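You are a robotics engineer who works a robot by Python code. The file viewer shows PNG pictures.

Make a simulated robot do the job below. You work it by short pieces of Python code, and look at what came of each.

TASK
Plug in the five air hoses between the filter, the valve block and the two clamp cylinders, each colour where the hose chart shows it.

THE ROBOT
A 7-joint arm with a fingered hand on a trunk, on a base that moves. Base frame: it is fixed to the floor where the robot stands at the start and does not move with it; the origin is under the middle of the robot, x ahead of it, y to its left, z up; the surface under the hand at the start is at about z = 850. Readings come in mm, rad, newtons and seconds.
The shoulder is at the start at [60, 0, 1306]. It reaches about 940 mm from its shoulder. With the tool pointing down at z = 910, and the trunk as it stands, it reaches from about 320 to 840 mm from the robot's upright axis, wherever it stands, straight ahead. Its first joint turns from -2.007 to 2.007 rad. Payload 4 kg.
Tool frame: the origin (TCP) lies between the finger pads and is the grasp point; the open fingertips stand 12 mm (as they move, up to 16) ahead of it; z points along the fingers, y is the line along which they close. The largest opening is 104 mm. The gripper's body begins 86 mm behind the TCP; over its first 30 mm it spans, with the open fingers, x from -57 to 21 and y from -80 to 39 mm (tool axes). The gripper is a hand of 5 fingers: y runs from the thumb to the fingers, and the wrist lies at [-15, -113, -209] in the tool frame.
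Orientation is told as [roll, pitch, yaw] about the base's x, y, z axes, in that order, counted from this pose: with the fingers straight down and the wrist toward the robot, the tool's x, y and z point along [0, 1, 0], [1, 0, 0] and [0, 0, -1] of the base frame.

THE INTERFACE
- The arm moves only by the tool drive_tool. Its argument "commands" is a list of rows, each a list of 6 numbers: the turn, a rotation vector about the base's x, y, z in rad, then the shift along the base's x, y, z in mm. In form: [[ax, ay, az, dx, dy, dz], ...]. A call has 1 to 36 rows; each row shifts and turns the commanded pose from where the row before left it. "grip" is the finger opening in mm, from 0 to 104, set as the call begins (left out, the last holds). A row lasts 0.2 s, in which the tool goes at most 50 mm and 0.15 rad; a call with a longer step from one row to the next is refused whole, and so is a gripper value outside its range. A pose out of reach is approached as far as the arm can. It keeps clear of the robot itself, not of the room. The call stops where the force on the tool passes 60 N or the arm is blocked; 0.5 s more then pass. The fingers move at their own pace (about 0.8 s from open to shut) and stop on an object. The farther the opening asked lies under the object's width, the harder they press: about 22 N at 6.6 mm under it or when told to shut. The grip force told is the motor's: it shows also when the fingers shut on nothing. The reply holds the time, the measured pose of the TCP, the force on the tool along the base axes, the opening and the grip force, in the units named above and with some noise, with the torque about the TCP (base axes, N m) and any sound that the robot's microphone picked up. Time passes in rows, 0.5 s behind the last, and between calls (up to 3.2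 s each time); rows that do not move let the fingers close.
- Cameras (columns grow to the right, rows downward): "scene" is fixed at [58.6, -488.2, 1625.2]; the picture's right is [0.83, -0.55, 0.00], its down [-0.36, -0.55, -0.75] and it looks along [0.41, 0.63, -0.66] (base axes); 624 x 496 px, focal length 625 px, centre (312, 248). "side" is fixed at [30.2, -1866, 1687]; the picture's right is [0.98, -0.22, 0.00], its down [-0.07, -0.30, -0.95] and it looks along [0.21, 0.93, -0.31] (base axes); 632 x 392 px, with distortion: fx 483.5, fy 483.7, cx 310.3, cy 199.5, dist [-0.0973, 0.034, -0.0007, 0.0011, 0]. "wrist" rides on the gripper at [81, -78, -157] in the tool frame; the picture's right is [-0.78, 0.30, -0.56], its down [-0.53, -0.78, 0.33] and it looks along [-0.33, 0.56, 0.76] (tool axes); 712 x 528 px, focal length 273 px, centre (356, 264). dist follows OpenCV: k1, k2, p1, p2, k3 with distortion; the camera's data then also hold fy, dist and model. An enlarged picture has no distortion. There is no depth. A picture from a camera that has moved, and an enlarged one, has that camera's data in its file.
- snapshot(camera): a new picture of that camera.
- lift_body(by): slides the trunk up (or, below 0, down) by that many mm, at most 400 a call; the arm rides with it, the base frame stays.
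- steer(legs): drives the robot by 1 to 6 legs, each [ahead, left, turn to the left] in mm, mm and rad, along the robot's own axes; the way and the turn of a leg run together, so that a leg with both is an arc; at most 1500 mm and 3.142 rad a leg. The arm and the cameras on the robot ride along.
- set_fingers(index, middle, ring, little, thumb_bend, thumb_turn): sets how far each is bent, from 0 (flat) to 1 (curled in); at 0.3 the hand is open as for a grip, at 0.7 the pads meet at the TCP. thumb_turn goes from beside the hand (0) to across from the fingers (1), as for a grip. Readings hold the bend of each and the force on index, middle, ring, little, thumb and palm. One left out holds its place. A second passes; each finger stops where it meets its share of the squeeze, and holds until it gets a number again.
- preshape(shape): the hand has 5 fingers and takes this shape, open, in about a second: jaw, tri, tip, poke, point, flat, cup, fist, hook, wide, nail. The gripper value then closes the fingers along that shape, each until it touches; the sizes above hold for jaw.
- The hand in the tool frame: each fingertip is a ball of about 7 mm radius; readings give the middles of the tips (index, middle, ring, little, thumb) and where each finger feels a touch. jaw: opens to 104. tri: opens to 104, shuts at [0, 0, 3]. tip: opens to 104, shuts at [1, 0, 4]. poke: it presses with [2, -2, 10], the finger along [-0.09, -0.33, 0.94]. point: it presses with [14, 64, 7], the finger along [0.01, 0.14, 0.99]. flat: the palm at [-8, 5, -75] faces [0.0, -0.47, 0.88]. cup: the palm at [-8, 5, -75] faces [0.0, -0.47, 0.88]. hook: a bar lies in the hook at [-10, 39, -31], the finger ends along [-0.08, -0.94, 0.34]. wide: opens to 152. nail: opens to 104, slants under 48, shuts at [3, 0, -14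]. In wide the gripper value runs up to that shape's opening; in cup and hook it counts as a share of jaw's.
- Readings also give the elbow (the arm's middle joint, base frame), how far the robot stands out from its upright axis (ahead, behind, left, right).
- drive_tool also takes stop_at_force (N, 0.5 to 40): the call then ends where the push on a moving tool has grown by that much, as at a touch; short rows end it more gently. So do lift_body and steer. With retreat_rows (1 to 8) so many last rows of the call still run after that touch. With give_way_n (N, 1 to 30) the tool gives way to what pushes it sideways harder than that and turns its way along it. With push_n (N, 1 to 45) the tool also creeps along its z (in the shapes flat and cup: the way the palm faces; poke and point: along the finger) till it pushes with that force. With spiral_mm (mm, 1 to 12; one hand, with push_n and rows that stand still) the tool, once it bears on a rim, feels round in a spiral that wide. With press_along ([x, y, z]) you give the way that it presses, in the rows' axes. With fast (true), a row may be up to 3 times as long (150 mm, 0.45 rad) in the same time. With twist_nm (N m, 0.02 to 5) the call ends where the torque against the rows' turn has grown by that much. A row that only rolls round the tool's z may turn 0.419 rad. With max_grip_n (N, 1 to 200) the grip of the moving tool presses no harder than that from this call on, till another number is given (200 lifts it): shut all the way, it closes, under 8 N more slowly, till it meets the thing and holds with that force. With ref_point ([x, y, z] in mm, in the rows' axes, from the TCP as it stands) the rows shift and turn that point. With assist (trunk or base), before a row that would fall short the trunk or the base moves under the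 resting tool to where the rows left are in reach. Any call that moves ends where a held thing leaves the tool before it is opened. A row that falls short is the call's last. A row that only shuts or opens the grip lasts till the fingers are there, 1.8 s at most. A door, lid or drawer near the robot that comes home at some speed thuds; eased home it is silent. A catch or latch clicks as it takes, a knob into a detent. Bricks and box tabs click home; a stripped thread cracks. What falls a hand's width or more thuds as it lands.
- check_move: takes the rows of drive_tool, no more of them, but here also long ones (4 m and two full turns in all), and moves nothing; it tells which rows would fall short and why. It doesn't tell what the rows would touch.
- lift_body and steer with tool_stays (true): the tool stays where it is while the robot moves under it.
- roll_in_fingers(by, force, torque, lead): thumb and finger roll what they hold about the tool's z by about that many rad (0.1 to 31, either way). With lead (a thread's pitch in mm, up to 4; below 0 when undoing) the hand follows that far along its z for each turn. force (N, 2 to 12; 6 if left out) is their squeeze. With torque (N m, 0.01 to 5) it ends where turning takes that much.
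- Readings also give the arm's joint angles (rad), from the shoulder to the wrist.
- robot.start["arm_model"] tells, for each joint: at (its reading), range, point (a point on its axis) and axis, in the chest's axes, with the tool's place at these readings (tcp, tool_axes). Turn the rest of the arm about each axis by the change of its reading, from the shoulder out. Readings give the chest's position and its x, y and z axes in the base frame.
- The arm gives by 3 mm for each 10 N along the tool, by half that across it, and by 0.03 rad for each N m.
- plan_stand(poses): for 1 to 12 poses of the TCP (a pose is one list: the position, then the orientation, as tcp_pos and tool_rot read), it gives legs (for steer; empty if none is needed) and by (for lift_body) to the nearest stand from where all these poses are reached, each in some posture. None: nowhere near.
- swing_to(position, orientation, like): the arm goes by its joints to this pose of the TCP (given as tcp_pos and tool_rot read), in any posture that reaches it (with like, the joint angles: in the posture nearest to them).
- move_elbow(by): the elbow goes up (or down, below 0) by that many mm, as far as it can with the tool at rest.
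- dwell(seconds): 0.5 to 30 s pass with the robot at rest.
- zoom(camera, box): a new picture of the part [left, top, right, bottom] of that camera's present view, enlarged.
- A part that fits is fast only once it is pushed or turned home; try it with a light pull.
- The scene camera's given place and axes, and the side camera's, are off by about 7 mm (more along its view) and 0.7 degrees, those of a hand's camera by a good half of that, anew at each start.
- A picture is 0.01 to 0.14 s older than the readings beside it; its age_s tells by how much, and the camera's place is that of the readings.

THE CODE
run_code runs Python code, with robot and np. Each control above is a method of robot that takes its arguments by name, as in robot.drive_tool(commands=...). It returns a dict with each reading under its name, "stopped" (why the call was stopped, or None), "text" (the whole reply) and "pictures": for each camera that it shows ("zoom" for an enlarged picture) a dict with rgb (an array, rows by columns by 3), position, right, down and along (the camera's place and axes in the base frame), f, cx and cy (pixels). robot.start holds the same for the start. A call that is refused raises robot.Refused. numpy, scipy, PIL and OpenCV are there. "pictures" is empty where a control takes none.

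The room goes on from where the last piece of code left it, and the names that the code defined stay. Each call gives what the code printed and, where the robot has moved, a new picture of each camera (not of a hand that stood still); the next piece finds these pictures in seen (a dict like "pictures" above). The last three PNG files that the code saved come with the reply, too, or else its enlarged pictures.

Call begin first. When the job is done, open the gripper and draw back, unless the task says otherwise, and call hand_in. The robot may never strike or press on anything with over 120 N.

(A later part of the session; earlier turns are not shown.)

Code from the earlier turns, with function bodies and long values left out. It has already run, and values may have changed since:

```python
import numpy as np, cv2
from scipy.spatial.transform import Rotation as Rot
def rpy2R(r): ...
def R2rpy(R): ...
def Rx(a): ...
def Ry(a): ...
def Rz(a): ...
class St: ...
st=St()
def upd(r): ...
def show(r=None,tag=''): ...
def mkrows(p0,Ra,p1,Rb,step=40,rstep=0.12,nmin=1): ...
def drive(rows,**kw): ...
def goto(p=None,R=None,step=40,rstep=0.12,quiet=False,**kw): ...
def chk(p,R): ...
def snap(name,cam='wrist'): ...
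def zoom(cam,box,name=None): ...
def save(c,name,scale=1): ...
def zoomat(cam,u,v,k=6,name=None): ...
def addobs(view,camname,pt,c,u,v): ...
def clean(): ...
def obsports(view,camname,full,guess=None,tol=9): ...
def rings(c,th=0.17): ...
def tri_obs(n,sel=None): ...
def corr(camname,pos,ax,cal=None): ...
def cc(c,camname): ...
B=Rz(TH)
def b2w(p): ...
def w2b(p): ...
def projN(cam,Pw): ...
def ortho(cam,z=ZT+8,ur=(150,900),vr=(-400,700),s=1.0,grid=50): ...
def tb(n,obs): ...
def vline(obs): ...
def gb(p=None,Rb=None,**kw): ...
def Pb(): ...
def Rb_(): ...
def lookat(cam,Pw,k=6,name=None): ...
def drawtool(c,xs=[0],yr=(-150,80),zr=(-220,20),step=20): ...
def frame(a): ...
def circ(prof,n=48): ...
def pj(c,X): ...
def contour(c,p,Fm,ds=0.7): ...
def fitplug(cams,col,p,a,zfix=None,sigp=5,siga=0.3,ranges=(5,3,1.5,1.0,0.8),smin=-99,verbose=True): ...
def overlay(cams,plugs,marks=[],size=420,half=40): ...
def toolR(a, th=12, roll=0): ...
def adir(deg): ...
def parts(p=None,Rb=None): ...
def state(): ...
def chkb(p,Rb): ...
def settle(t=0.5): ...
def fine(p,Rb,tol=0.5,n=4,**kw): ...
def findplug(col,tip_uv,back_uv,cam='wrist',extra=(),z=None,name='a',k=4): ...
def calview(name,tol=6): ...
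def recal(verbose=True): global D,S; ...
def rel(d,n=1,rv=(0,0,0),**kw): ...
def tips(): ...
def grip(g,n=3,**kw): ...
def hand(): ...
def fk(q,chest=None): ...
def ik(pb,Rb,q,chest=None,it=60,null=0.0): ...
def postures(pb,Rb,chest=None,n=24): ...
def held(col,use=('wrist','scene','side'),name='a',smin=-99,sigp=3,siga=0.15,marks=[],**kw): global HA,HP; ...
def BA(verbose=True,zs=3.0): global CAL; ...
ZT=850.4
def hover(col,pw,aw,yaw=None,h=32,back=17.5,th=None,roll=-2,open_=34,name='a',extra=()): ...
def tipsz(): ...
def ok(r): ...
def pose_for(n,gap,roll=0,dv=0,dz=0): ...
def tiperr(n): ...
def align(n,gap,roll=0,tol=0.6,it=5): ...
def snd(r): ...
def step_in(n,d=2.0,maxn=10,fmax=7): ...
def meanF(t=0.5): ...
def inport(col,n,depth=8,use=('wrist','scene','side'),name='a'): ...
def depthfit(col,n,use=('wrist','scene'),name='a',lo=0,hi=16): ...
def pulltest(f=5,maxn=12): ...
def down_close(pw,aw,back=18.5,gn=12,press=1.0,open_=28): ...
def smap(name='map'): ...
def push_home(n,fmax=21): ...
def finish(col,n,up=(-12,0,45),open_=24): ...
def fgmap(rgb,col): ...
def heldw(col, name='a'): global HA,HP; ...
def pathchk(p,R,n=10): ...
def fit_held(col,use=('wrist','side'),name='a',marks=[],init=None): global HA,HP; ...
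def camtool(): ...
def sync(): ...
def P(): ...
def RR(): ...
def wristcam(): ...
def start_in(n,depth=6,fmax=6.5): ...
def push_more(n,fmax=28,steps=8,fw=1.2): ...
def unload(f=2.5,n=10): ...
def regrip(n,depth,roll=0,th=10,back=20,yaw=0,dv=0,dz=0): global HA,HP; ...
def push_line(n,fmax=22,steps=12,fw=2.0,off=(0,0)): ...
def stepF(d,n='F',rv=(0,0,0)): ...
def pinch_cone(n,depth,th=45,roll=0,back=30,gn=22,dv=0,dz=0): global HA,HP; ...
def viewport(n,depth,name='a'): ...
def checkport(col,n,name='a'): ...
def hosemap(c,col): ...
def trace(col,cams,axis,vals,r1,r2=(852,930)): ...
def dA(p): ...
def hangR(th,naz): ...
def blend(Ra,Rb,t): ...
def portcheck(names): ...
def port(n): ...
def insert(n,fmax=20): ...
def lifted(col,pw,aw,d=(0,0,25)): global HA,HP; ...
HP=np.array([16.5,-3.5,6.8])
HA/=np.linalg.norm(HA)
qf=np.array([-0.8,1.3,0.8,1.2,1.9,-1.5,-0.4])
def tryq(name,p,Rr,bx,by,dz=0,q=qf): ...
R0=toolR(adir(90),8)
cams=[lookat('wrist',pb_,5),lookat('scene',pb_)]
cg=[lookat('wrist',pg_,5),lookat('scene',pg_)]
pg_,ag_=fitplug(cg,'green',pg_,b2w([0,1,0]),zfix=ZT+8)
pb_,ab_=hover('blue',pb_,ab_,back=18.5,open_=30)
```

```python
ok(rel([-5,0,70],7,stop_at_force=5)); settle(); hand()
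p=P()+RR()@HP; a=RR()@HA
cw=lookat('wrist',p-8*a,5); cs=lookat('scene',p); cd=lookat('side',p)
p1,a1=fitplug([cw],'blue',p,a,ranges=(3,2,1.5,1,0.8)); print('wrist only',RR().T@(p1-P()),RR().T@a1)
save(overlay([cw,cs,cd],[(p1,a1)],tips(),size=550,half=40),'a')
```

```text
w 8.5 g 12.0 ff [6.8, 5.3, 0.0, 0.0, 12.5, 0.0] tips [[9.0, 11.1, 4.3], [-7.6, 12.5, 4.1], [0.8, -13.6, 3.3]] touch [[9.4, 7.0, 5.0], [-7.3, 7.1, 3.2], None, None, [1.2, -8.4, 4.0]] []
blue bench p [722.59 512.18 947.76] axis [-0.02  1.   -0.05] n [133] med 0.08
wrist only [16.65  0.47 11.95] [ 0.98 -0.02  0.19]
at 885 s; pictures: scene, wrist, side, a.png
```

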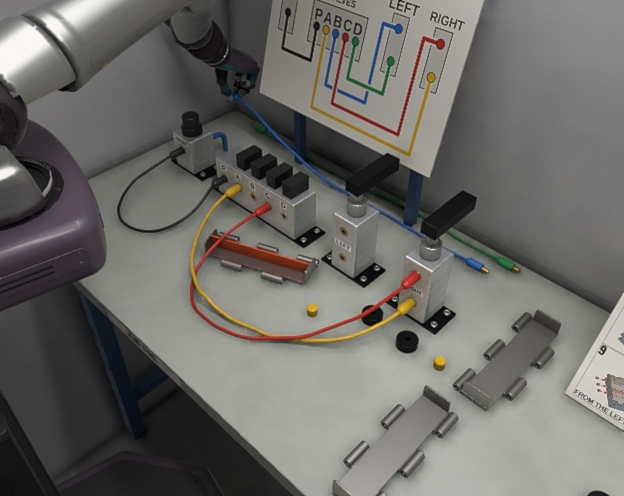

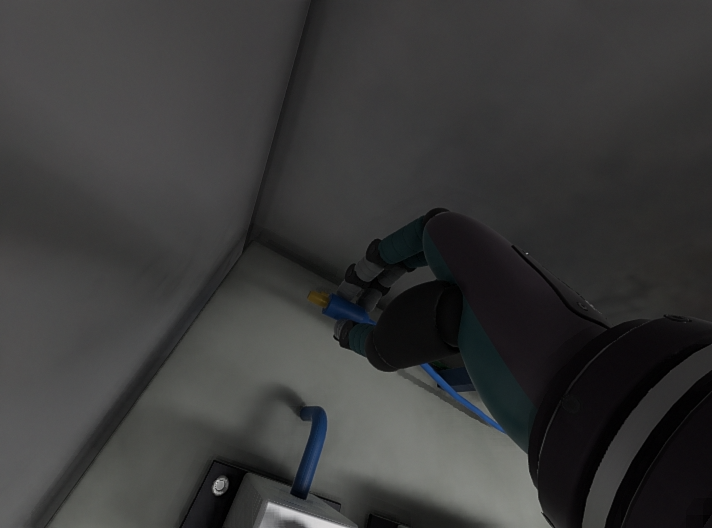

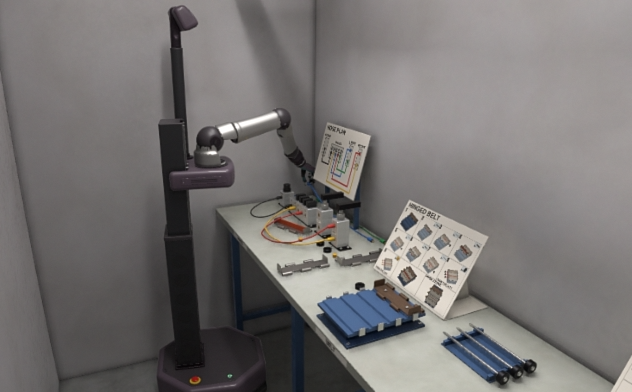

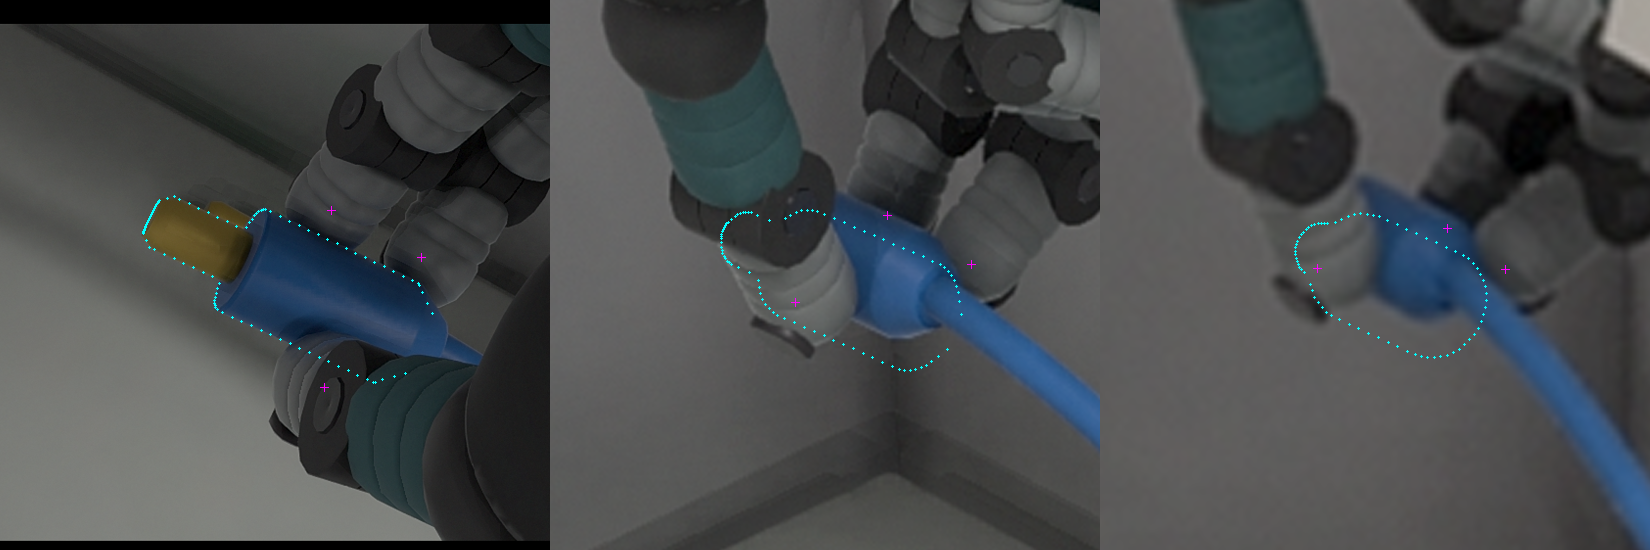

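```python
for p,th in (([715,500,1050],15),([685,505,1150],30),([665,505,1300],50)):
    Rr=toolR(adir(90),th); t=chkb(p,Rr)
    if not t.startswith('every'): print(t); break
    ok(gb(p,Rr,step=12,rstep=0.06,quiet=True,stop_at_force=3.5)); state()
hand()
```

```text
tcp b [ 718.8  499.6 1049.5] q [-0.271, 1.232, 0.84, 1.248, 1.443, -0.623, -1.518] elbow [ 436.  175. 1421.] {'wrist': array([ 605.,  432., 1247.]), 'cam': array([ 640.,  538., 1221.])} F [ 0.2  0.4 -0.8] w 9.1 12.2
tcp b [ 684.   504.7 1152.7] q [-0.077, 1.058, 0.997, 1.48, 1.461, -0.494, -1.368] elbow [ 408.  114. 1477.] {'wrist': array([ 571.,  387., 1326.]), 'cam': array([ 606.,  496., 1329.])} F [ 0.2 -0.5 -1.1] w 9.0 11.7
tcp b [ 667.5  505.7 1297.6] q [0.166, 0.937, 1.25, 1.574, 1.679, -0.34, -1.401] elbow [ 371.   50. 1514.] {'wrist': array([ 555.,  336., 1422.]), 'cam': array([ 591.,  438., 1461.])} F [-0.1 -1.1 -0.3] w 8.9 12.1
w 8.9 g 12.1 ff [7.0, 4.5, 0.1, 0.0, 12.0, 0.1] tips [[9.9, 10.8, 3.9], [-7.4, 12.7, 3.1], [0.9, -14.6, 3.4]] touch [[9.1, 6.3, 5.1], [-6.8, 7.7, 3.9], None, None, [0.9, -8.9, 3.8]] []
at 901 s; pictures: scene, wrist, side
```

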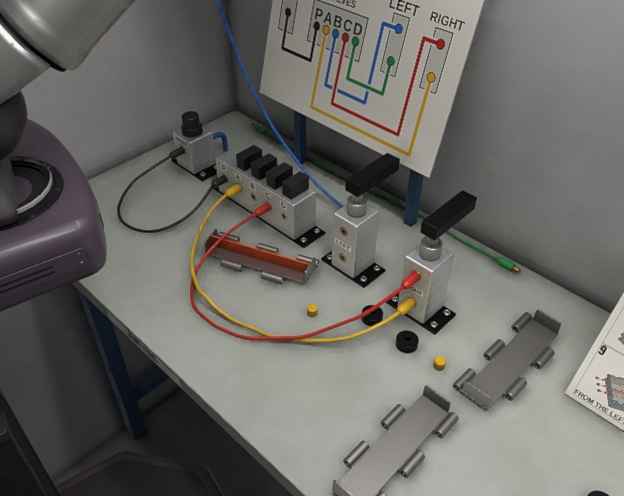

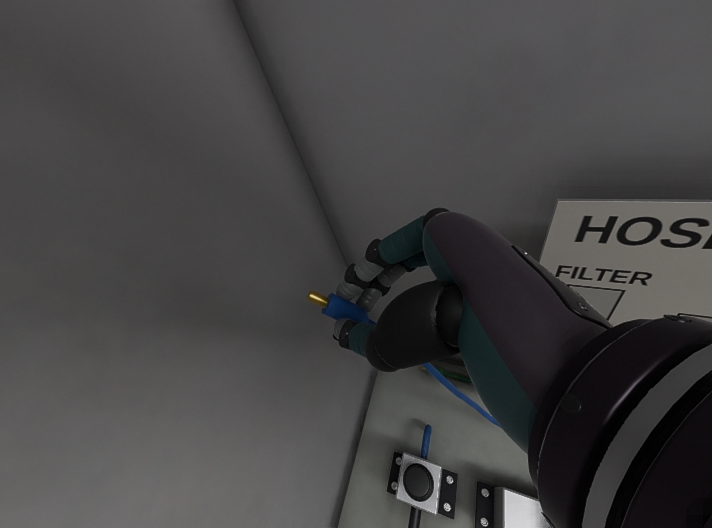

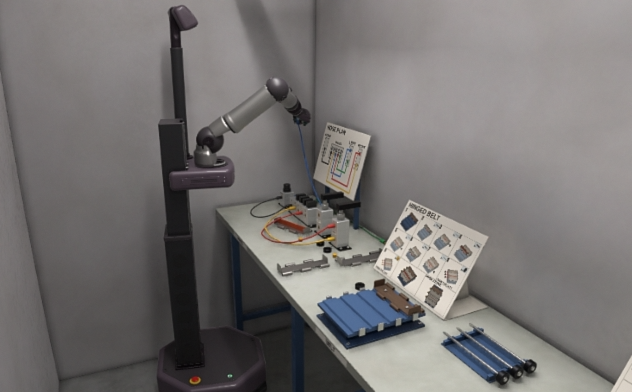

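```python
for p,yaw,th in (([665,500,1430],80,48),([670,475,1540],75,48),([665,470,1670],70,48)):
    Rr=toolR(adir(yaw),th); t=chkb(p,Rr)
    if not t.startswith('every'): print(t); break
    ok(gb(p,Rr,step=12,rstep=0.06,quiet=True,stop_at_force=3.5)); state()
hand(); upd(robot.dwell(seconds=2))
```

```text
tcp b [ 665.2  501.2 1427.9] q [0.176, 0.745, 1.414, 1.442, 1.873, -0.653, -1.431] elbow [ 327.   62. 1563.] {'wrist': array([ 526.,  357., 1556.]), 'cam': array([ 577.,  453., 1593.])} F [-0.6 -0.7 -1.1] w 9.1 12.6
tcp b [ 669.8  473.7 1542.2] q [0.169, 0.672, 1.532, 1.197, 2.005, -0.915, -1.56] elbow [ 311.   71. 1580.] {'wrist': array([ 518.,  343., 1671.]), 'cam': array([ 578.,  433., 1707.])} F [-0.2  0.  -0.1] w 8.0 12.3
tcp b [ 663.9  471.7 1668.2] q [-0.157, 0.616, 1.464, 0.688, 1.981, -1.257, -1.717] elbow [ 311.  143. 1588.] {'wrist': array([ 501.,  355., 1797.]), 'cam': array([ 569.,  440., 1834.])} F [ 0.   0.2 -0.9] w 7.8 12.2
w 7.8 g 12.2 ff [7.6, 4.0, 0.1, 0.1, 11.7, 0.0] tips [[8.0, 11.1, 5.3], [-8.8, 12.9, 3.5], [0.0, -13.7, 3.1]] touch [[8.0, 6.1, 5.6], [-8.2, 6.6, 3.3], None, None, [-0.7, -9.2, 4.0]] []
at 921 s; pictures: scene, wrist, side
```

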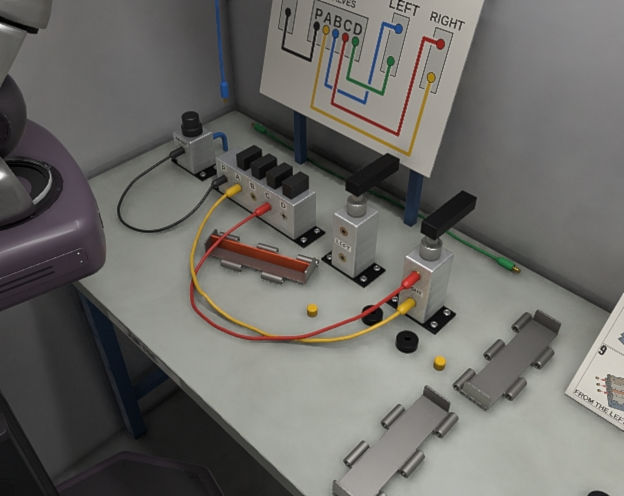

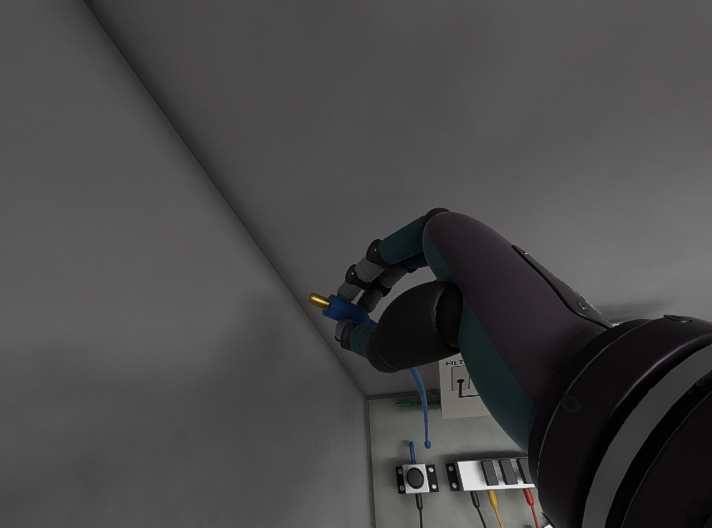

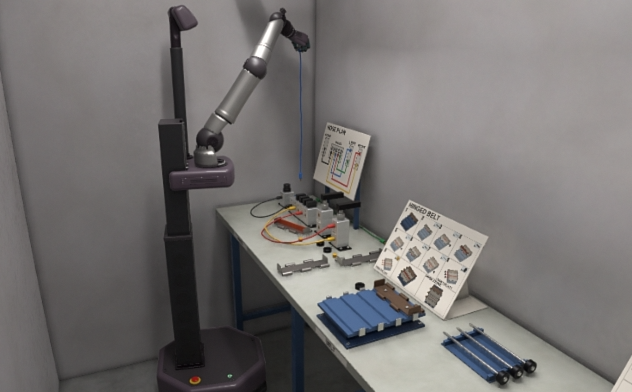

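```python
def qpath(wps,chest=None,q=None):
    q=np.array(st.r['joint angles']) if q is None else q; p0,Ra=Pb(),Rb_()
    for p,Rr in wps:
        for t in np.linspace(0,1,9)[1:]:
            q,e=ik(p0+(np.array(p)-p0)*t,blend(Ra,Rr,t),q,chest,it=25,null=0.3)
        p0,Ra=np.array(p,float),Rr
        print(p,'e %.3f'%e,q.round(2),'elbow',w2b(fk(q,chest)[2][3]).round(0),parts(p,Rr))
qpath([([450,450,1660],toolR(adir(70),48)),([230,450,1600],toolR(adir(85),48)),([230,450,1400],toolR(adir(85),40)),([400,380,1200],toolR(adir(45),20)),([470,260,1000],toolR(adir(0),8))])
print(chkb([230,450,1600],toolR(adir(85),48)))
```

```text
[450, 450, 1660] e 0.000 [ 0.59  0.49  2.31  1.35  1.97 -1.4  -1.28] elbow [ 224.   36. 1615.] {'wrist': array([ 287.,  333., 1789.]), 'cam': array([ 355.,  418., 1825.])}
[230, 450, 1600] e 0.342 [ 0.16  0.73  2.57  1.78  1.78 -1.9  -0.86] elbow [ 326.   70. 1567.] {'wrist': array([ 103.,  295., 1729.]), 'cam': array([ 147.,  395., 1765.])}
[230, 450, 1400] e 0.003 [ 0.21  0.79  2.57  2.28  1.84 -1.65 -0.56] elbow [ 335.   51. 1553.] {'wrist': array([ 105.,  315., 1550.]), 'cam': array([ 149.,  418., 1572.])}
[400, 380, 1200] e 0.000 [-0.1   0.43  1.29  2.25  1.85 -1.23 -0.3 ] elbow [ 255.  138. 1624.] {'wrist': array([ 260.,  399., 1391.]), 'cam': array([ 361.,  451., 1375.])}
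[470, 260, 1000] e 0.000 [-0.32  0.98  0.59  1.93  1.9  -1.21  0.04] elbow [ 398.  186. 1500.] {'wrist': array([ 426.,  373., 1205.]), 'cam': array([ 528.,  338., 1167.])}
would fall short: row 1 (row 1: joint 3 at its end (1 is at the shoulder); short by 136.0 mm and 0.07 rad; no clear posture reaches the last pose from here; it does with the base -71.0 mm ahead and -71.0 to the left; it does with the tool turned by [-0.401, 0.192, 0.279] rad about the base axes; with assist the robot looks for a place from which the rows are in reach)
at 921 s; pictures: scene, wrist, side
```

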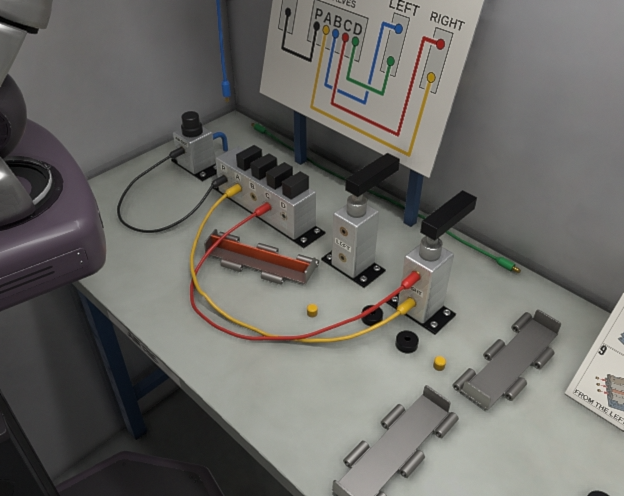

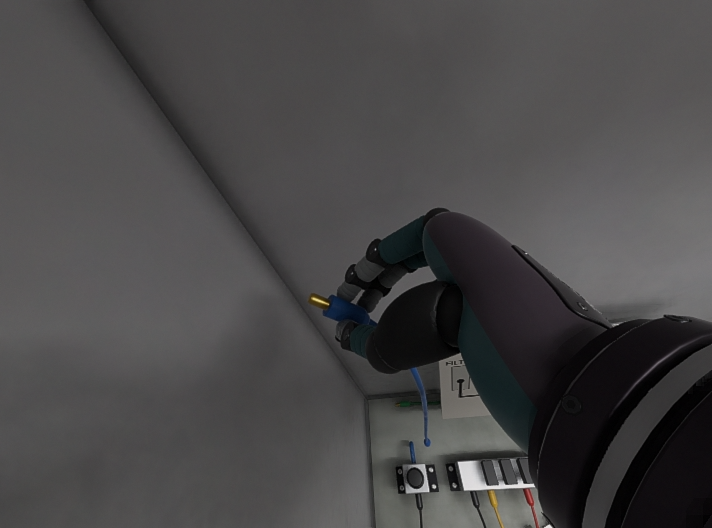

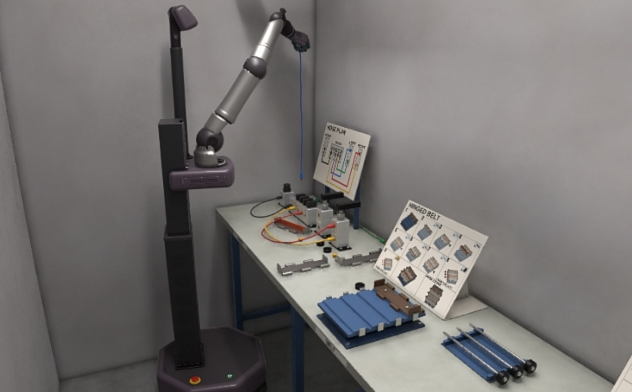

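```python
p,Rr=[520,380,1650],toolR(adir(65),48); print(chkb(p,Rr))
ok(gb(p,Rr,step=12,rstep=0.06,quiet=True,stop_at_force=3.5)); state()
d=b2w([-320,0,0]); r=upd(robot.steer(legs=[[float(d[0]),float(d[1]),0]],stop_at_force=6)); print(r['stopped'],r['robot x, y, heading']); upd(robot.dwell(seconds=3)); state(); hand()
```

```text
every row is in reach
tcp b [ 521.   379.6 1650.4] q [0.92, 0.447, 2.246, 1.356, 2.183, -1.201, -1.461] elbow [ 172.   16. 1619.] {'wrist': array([ 349.,  277., 1779.]), 'cam': array([ 424.,  355., 1816.])} F [-0.9 -0.1 -0.1] w 10.3 11.7
None [-292.4, 102.2, 0.002]
tcp b [ 201.5  378.7 1650. ] q [0.92, 0.447, 2.246, 1.354, 2.183, -1.203, -1.461] elbow [-143.   15. 1621.] {'wrist': array([  30.,  275., 1779.]), 'cam': array([ 105.,  354., 1815.])} F [-0.3  0.4 -0.6] w 9.5 11.9
w 9.5 g 11.9 ff [6.6, 4.8, 0.1, 0.1, 11.6, 0.1] tips [[8.7, 10.9, 4.1], [-8.0, 12.6, 2.5], [1.0, -13.7, 3.2]] touch [[8.1, 5.1, 4.4], [-6.2, 6.8, 3.7], None, None, [1.0, -9.5, 3.3]] []
at 939 s; pictures: scene, wrist, side
```

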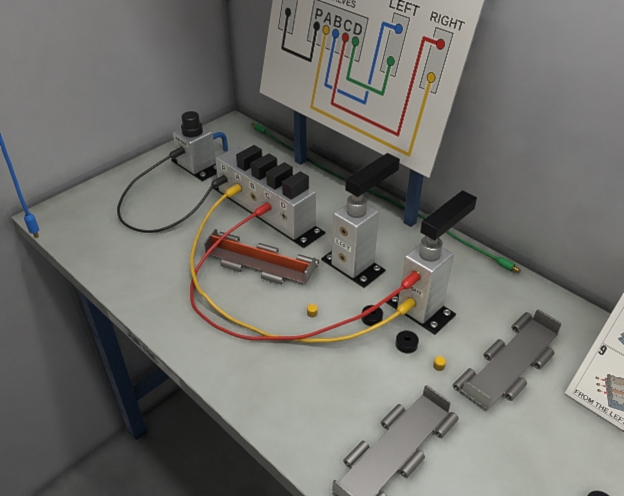

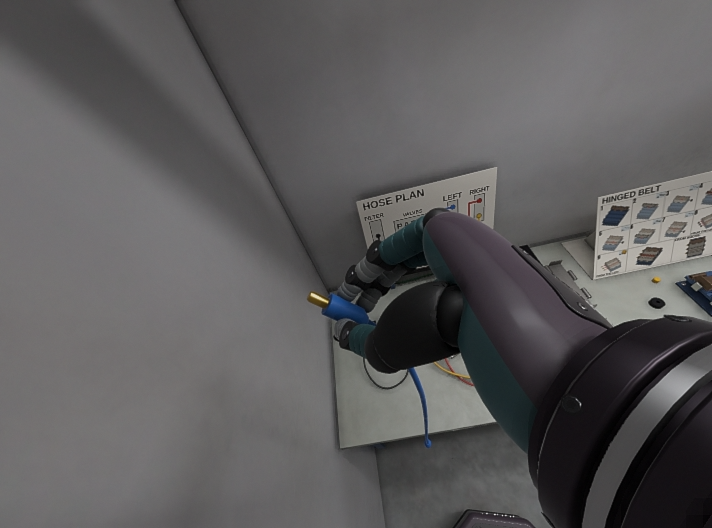

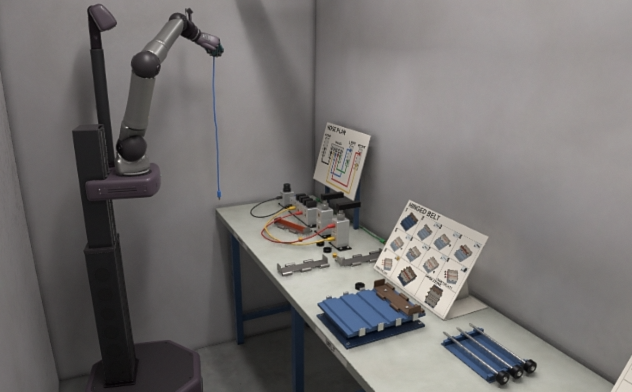

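```python
for p,yaw,th in (([185,350,1450],55,38),([185,310,1280],35,25),([200,280,1120],10,15)):
    Rr=toolR(adir(yaw),th); t=chkb(p,Rr)
    if not t.startswith('every'): print(t); break
    ok(gb(p,Rr,step=15,rstep=0.06,quiet=True,stop_at_force=4)); state()
hand()
```

```text
tcp b [ 185.6  348.6 1449.1] q [1.127, 0.461, 2.285, 1.922, 2.004, -1.068, -1.058] elbow [-172.   -0. 1619.] {'wrist': array([  13.,  298., 1605.]), 'cam': array([ 103.,  366., 1623.])} F [-0.3  0.2 -0.5] w 8.7 11.9
tcp b [ 183.2  312.6 1280.7] q [1.154, -0.12, 1.976, 2.091, 2.321, -0.792, -0.864] elbow [-217.  193. 1651.] {'wrist': array([  36.,  347., 1464.]), 'cam': array([ 145.,  381., 1457.])} F [-0.5 -0.3  0.2] w 8.7 12.0
would fall short: row 1 (row 1: joint 2, 3 at its end (1 is at the shoulder); short by 91.0 mm and 0.244 rad; another posture of the arm reaches the last pose; with assist the robot looks for a place from which the rows are in reach)
w 8.7 g 12.0 ff [6.7, 4.3, 0.0, 0.1, 11.0, 0.1] tips [[9.9, 9.4, 3.6], [-9.1, 11.2, 3.1], [0.6, -14.2, 2.3]] touch [[7.6, 7.1, 5.0], [-6.5, 7.1, 4.1], None, None, [0.5, -8.8, 3.7]] []
at 956 s; pictures: scene, wrist, side
```

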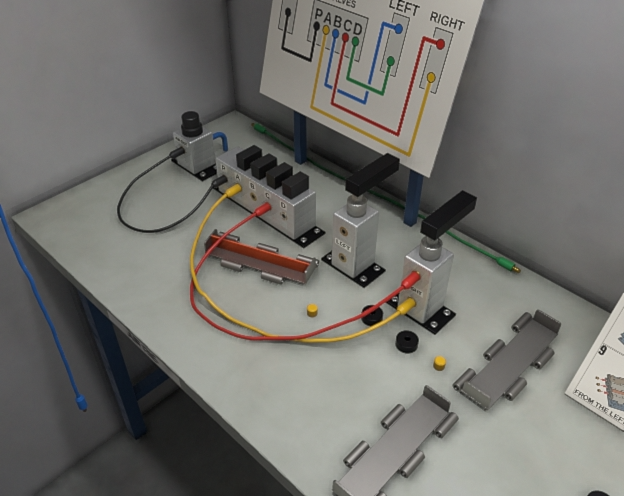

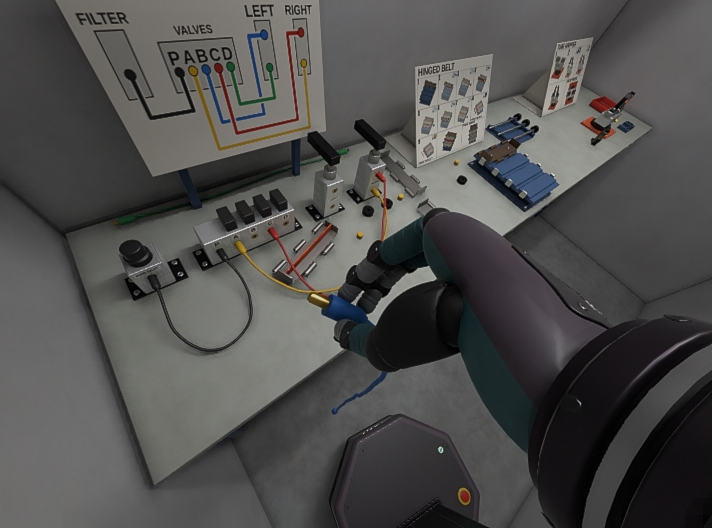

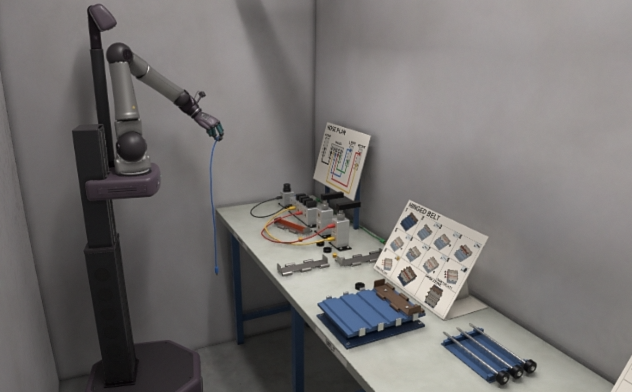

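```python
p,Rr=[200,280,1130],toolR(adir(15),15)
q1,e=ik(p,Rr,qf,None,it=100,null=1.0); print(q1,e)
q0=np.array(st.r['joint angles'])
for t in np.linspace(0,1,9):
    pp,RR_,pts,_=fk(q0+(q1-q0)*t); print(round(t,2),w2b(pp).round(0),parts(w2b(pp),B.T@RR_),'elbow',w2b(pts[3]).round(0))
# alternative: follow IK with rows
qpath([([260,260,1280],toolR(adir(45),20)),([300,250,1200],toolR(adir(45),15)),([300,250,1100],toolR(adir(15),10))])
print(chkb([280,250,1280],toolR(adir(45),20)))
```

```text
[-0.24  0.64  0.71  1.98  1.9  -1.21 -0.26] 1.0630765156909528e-15
0.0 [ 182.  313. 1282.] {'wrist': array([  34.,  347., 1466.]), 'cam': array([ 143.,  381., 1459.])} elbow [-219.  194. 1653.]
0.12 [ 187.  309. 1302.] {'wrist': array([  36.,  337., 1483.]), 'cam': array([ 147.,  366., 1482.])} elbow [-214.  161. 1655.]
0.25 [ 193.  304. 1307.] {'wrist': array([  43.,  327., 1491.]), 'cam': array([ 156.,  351., 1491.])} elbow [-197.  132. 1655.]
0.38 [ 199.  298. 1299.] {'wrist': array([  56.,  321., 1488.]), 'cam': array([ 169.,  338., 1486.])} elbow [-172.  110. 1651.]
0.5 [ 205.  294. 1278.] {'wrist': array([  71.,  319., 1473.]), 'cam': array([ 185.,  332., 1467.])} elbow [-139.   98. 1644.]
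0.62 [ 209.  291. 1247.] {'wrist': array([  86.,  325., 1449.]), 'cam': array([ 200.,  332., 1436.])} elbow [-103.   96. 1634.]
0.75 [ 209.  288. 1209.] {'wrist': array([  99.,  337., 1415.]), 'cam': array([ 212.,  339., 1396.])} elbow [ -65.  106. 1621.]
0.88 [ 206.  285. 1169.] {'wrist': array([ 105.,  353., 1374.]), 'cam': array([ 217.,  350., 1350.])} elbow [ -31.  127. 1605.]
1.0 [ 200.  280. 1130.] {'wrist': array([ 105.,  371., 1328.]), 'cam': array([ 216.,  365., 1303.])} elbow [  -1.  160. 1586.]
[260, 260, 1280] e 0.000 [ 1.7  -0.25  2.16  1.96  2.67 -0.51 -1.55] elbow [-182.  235. 1644.] {'wrist': array([ 120.,  279., 1471.]), 'cam': array([ 221.,  331., 1455.])}
[300, 250, 1200] e 0.321 [ 1.95 -0.31  2.38  1.9   2.8  -0.37 -1.66] elbow [-150.  243. 1638.] {'wrist': array([ 172.,  281., 1398.]), 'cam': array([ 271.,  332., 1373.])}
[300, 250, 1100] e 0.797 [ 1.95 -0.31  2.48  1.8   2.82 -0.65 -1.14] elbow [-150.  243. 1638.] {'wrist': array([ 221.,  346., 1303.]), 'cam': array([ 331.,  339., 1269.])}
every row is in reach
at 956 s; pictures: scene, wrist, side
```

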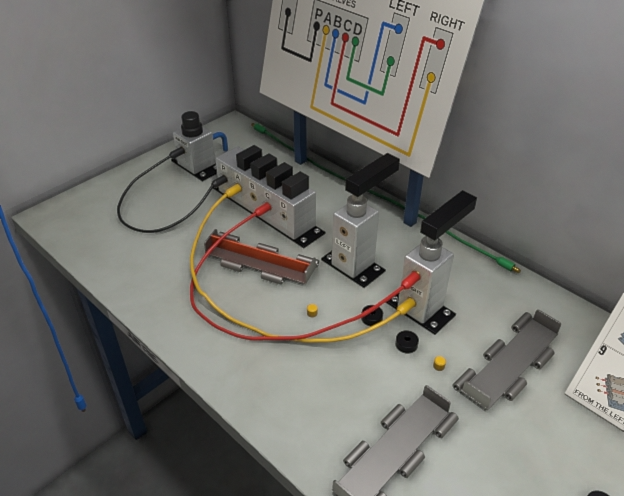

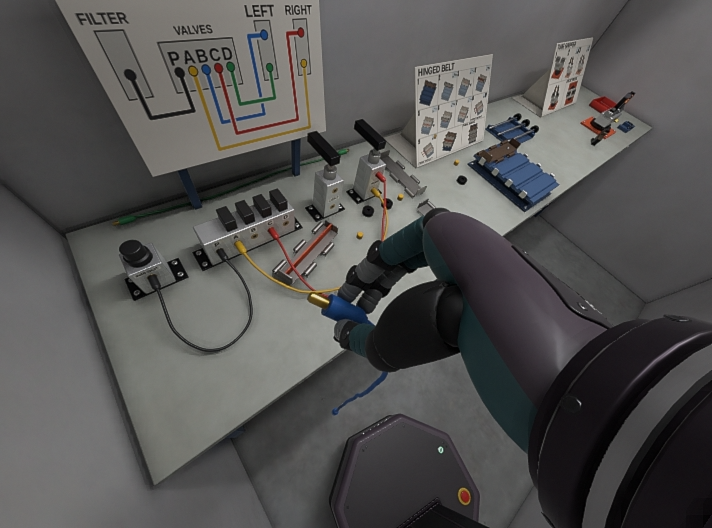

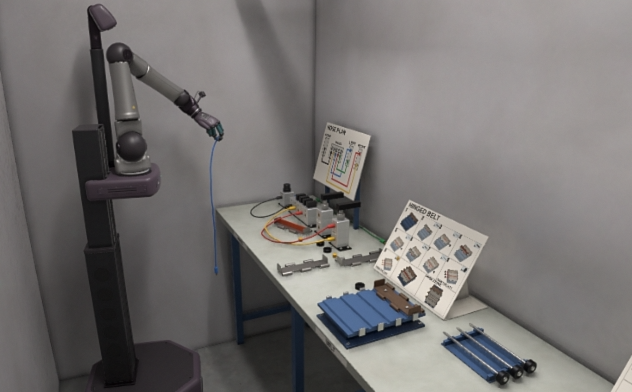

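```python
RREF=np.array([[0,1,0],[1,0,0],[0,0,-1.]]).T
def rpy(Rb): return Rot.from_matrix(B@Rb@RREF.T).as_euler('xyz')
print(rpy(Rb_()),st.r['tool_rot'])
def swing(p,Rb,q):
    r=upd(robot.swing_to(position=[float(x) for x in b2w(p)],orientation=[float(x) for x in rpy(Rb)],like=[float(x) for x in q])); print('swing',r['stopped'],snd(r)); return r
assert np.abs(rpy(Rb_())-st.r['tool_rot']).max()<0.03
swing(p,Rr,q1); upd(robot.dwell(seconds=2)); state(); hand()
```

```text
[ 0.43  0.   -0.75] [0.433, 0.0, -0.753]
Traceback (most recent call last):
  File "code120", line 7, in <module>
    swing(p,Rr,q1); upd(robot.dwell(seconds=2)); state(); hand()
    ~~~~~^^^^^^^^^
  File "code120", line 5, in swing
    r=upd(robot.swing_to(position=[float(x) for x in b2w(p)],orientation=[float(x) for x in rpy(Rb)],like=[float(x) for x in q])); print('swing',r['stopped'],snd(r)); return r
          ~~~~~~~~~~~~~~^^^^^^^^^^^^^^^^^^^^^^^^^^^^^^^^^^^^^^^^^^^^^^^^^^^^^^^^^^^^^^^^^^^^^^^^^^^^^^^^^^^^^^^^^^^^^^^^^^^^^^^^
Refused: it found no way there; nothing moved
at 956 s; pictures: scene, wrist, side
```

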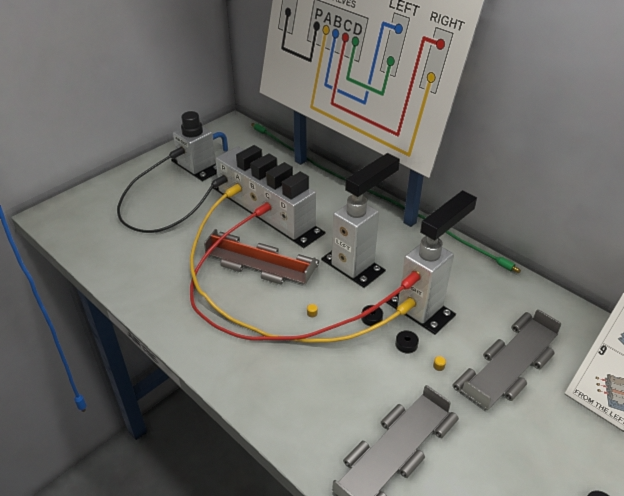

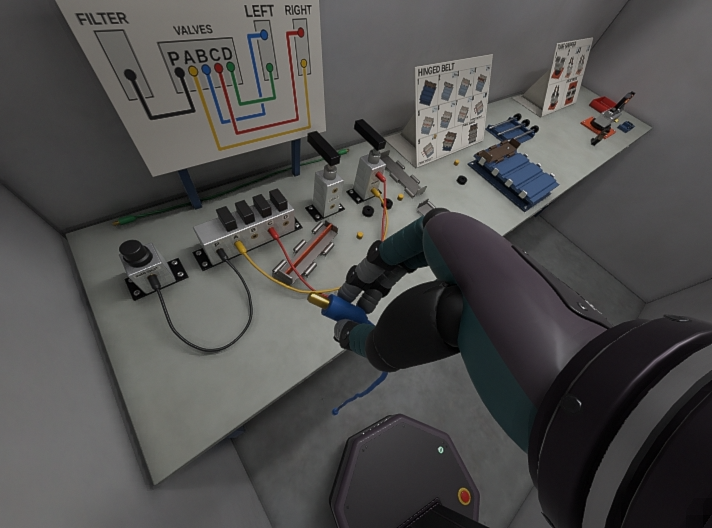

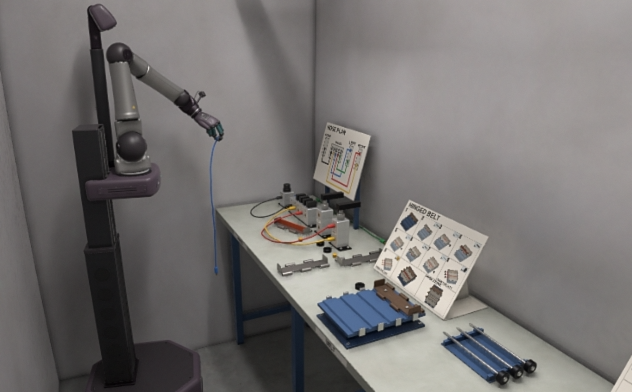

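```python
qpath([([185,170,1300],toolR(adir(65),25)),([200,170,1150],toolR(adir(60),12)),([200,250,1100],toolR(adir(15),10))])
p,Rr=[185,170,1300],toolR(adir(65),25); print(chkb(p,Rr))
ok(gb(p,Rr,step=15,rstep=0.06,quiet=True,stop_at_force=4)); state()
```

```text
[185, 170, 1300] e 0.000 [ 1.28  1.01  2.04  2.23  1.68 -1.05 -1.51] elbow [-186. -143. 1492.] {'wrist': array([  40.,  125., 1483.]), 'cam': array([ 117.,  209., 1477.])}
[200, 170, 1150] e 0.000 [ 0.83  0.75  1.34  2.29  1.29 -0.87 -1.03] elbow [ -89.  -52. 1562.] {'wrist': array([  73.,  176., 1351.]), 'cam': array([ 156.,  249., 1320.])}
[200, 250, 1100] e 0.000 [-0.07  0.78  0.83  1.98  1.79 -1.28 -0.3 ] elbow [  33.  119. 1554.] {'wrist': array([ 121.,  346., 1303.]), 'cam': array([ 231.,  339., 1269.])}
every row is in reach
tcp b [ 186.1  170.4 1300.2] q [1.428, 0.78, 2.018, 2.229, 1.855, -0.799, -1.578] elbow [-230.  -95. 1554.] {'wrist': array([  41.,  124., 1483.]), 'cam': array([ 118.,  208., 1477.])} F [ 0.4 -0.8 -0.3] w 8.7 8.6
at 964 s; pictures: scene, wrist, side
```

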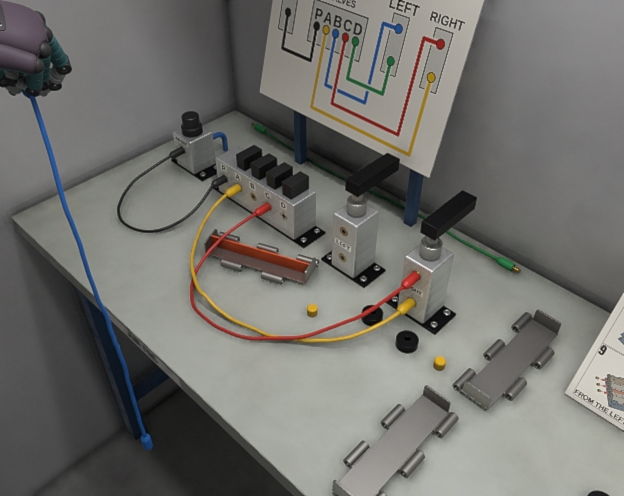

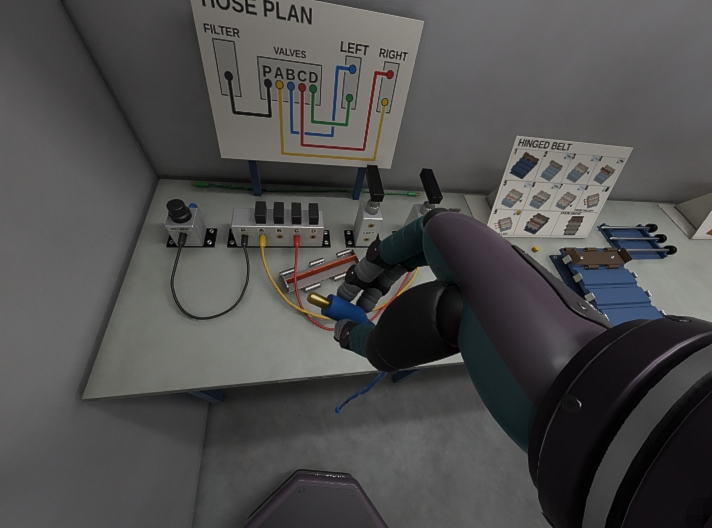

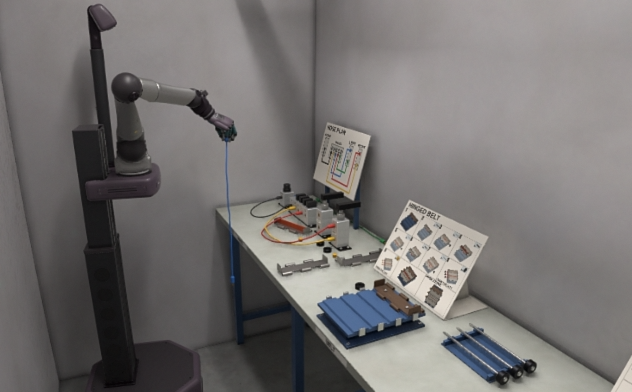

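```python
hand()
for p,yaw,th in (([210,170,1140],60,14),([220,240,1080],15,10)):
    Rr=toolR(adir(yaw),th); t=chkb(p,Rr)
    if not t.startswith('every'): print(t); break
    ok(gb(p,Rr,step=15,rstep=0.06,quiet=True,stop_at_force=4)); state()
hand()
```

```text
w 8.7 g 8.6 ff [5.7, 2.9, 0.0, 0.1, 8.5, 0.1] tips [[9.9, 9.4, 3.6], [-9.0, 12.0, 2.7], [0.6, -14.2, 2.3]] touch [[8.7, 6.4, 5.6], [-5.5, 6.9, 4.3], None, None, [1.1, -8.6, 3.7]] []
tcp b [ 209.7  167.6 1141. ] q [0.791, 0.735, 1.265, 2.292, 1.218, -0.812, -0.944] elbow [ -81.  -44. 1567.] {'wrist': array([  79.,  170., 1340.]), 'cam': array([ 162.,  243., 1312.])} F [-0.7 -0.6 -0.4] w 8.8 8.2
tcp b [ 220.5  240.8 1077.8] q [0.098, 1.009, 1.038, 1.948, 1.573, -1.47, -0.279] elbow [  71.   62. 1496.] {'wrist': array([ 140.,  336., 1281.]), 'cam': array([ 249.,  330., 1247.])} F [ 0.4 -0.4 -0.6] w 8.7 8.3
w 8.7 g 8.3 ff [5.9, 2.0, 0.0, 0.0, 8.2, 0.0] tips [[9.0, 10.9, 4.1], [-8.5, 12.2, 3.8], [0.6, -13.0, 3.3]] touch [[8.0, 8.0, 4.9], [-7.2, 8.6, 6.2], None, None, [1.1, -7.9, 4.3]] []
at 977 s; pictures: scene, wrist, side
```

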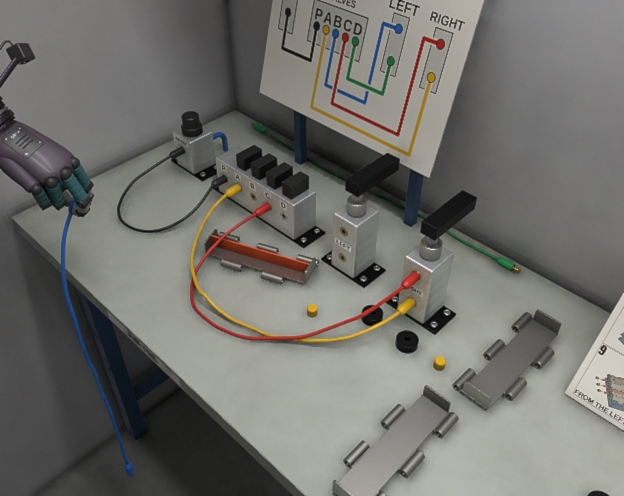

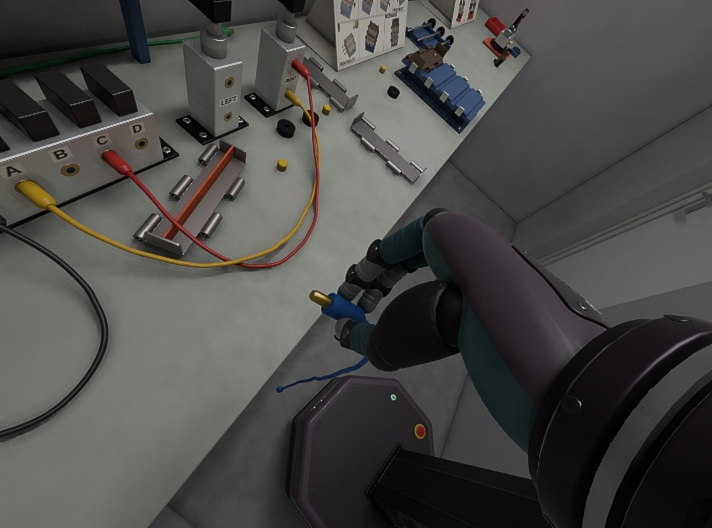

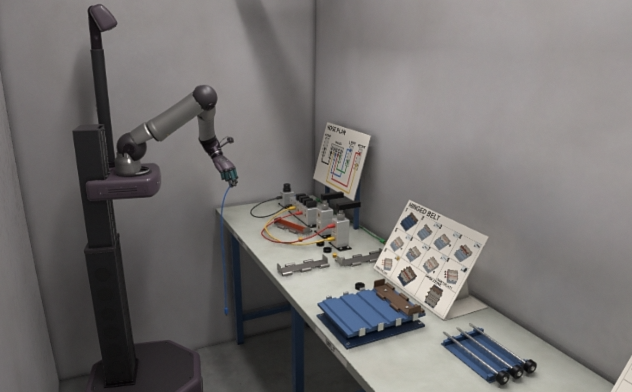

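```python
p=P()+RR()@HP; a=RR()@HA
cw=lookat('wrist',p-8*a,5); cs=lookat('scene',p); cd=lookat('side',p)
save(overlay([cw,cs,cd],[(p,a)],tips(),size=550,half=40),'a'); hand()
```

```text
w 8.7 g 8.3 ff [5.9, 2.0, 0.0, 0.0, 8.2, 0.0] tips [[9.0, 10.9, 4.1], [-8.5, 12.2, 3.8], [0.6, -13.0, 3.3]] touch [[8.0, 8.0, 4.9], [-7.2, 8.6, 6.2], None, None, [1.1, -7.9, 4.3]] []
at 977 s; pictures: a.png
```

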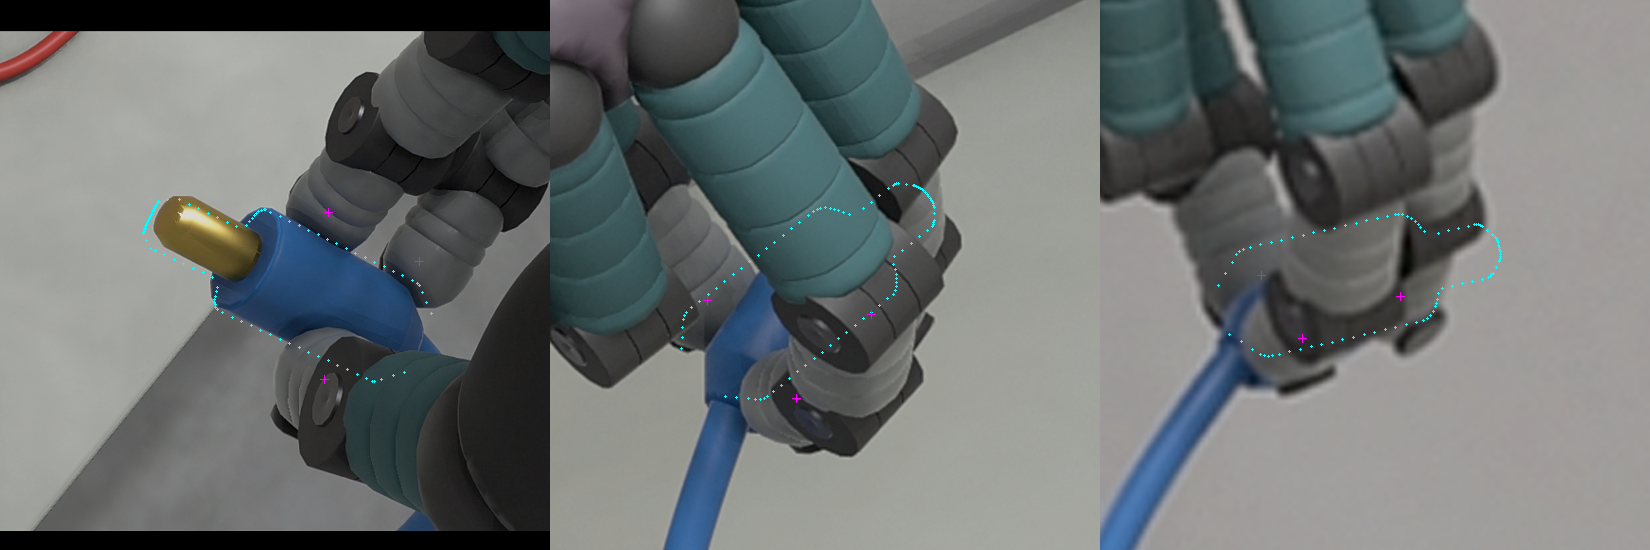

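```python
Rr=toolR(adir(12),8,-2)
ok(gb([295,320,960],toolR(adir(12),18,-2),step=20,rstep=0.06,quiet=True))
ok(gb([305,325,882],Rr,step=15,rstep=0.06,quiet=True)); hand()
r=rel([0,0,-22],11,stop_at_force=3); print(r['stopped'],Pb(),tipsz(),r['force']); hand()
p=P()+RR()@HP; a=RR()@HA
cw=lookat('wrist',p-8*a,5); cs=lookat('scene',p); cd=lookat('side',p)
save(overlay([cw,cs,cd],[(p,a)],tips(),size=550,half=40),'a')
```

```text
w 9.6 g 8.5 ff [5.3, 3.2, 0.0, 0.0, 8.4, 0.0] tips [[9.0, 10.9, 4.1], [-9.0, 11.5, 3.5], [-0.1, -14.5, 2.3]] touch [[8.1, 6.1, 5.4], [-6.9, 6.6, 5.8], None, None, [0.9, -8.4, 4.6]] []
stopped in row 11: the force on the tool changed by as much as was asked; the commanded pose now lies on the row's line, as far along as the tool got [306.56 324.42 864.53] [862.1 860.2 861.8] [-1.4, 0.3, 1.3]
w 9.5 g 10.6 ff [6.1, 4.6, 0.1, 0.0, 10.6, 0.1] tips [[9.0, 10.9, 4.1], [-9.0, 11.5, 3.5], [-0.1, -14.5, 2.3]] touch [[8.6, 6.0, 5.1], [-7.0, 6.6, 4.4], None, None, [0.7, -7.9, 4.3]] []
at 984 s; pictures: scene, wrist, side, a.png
```

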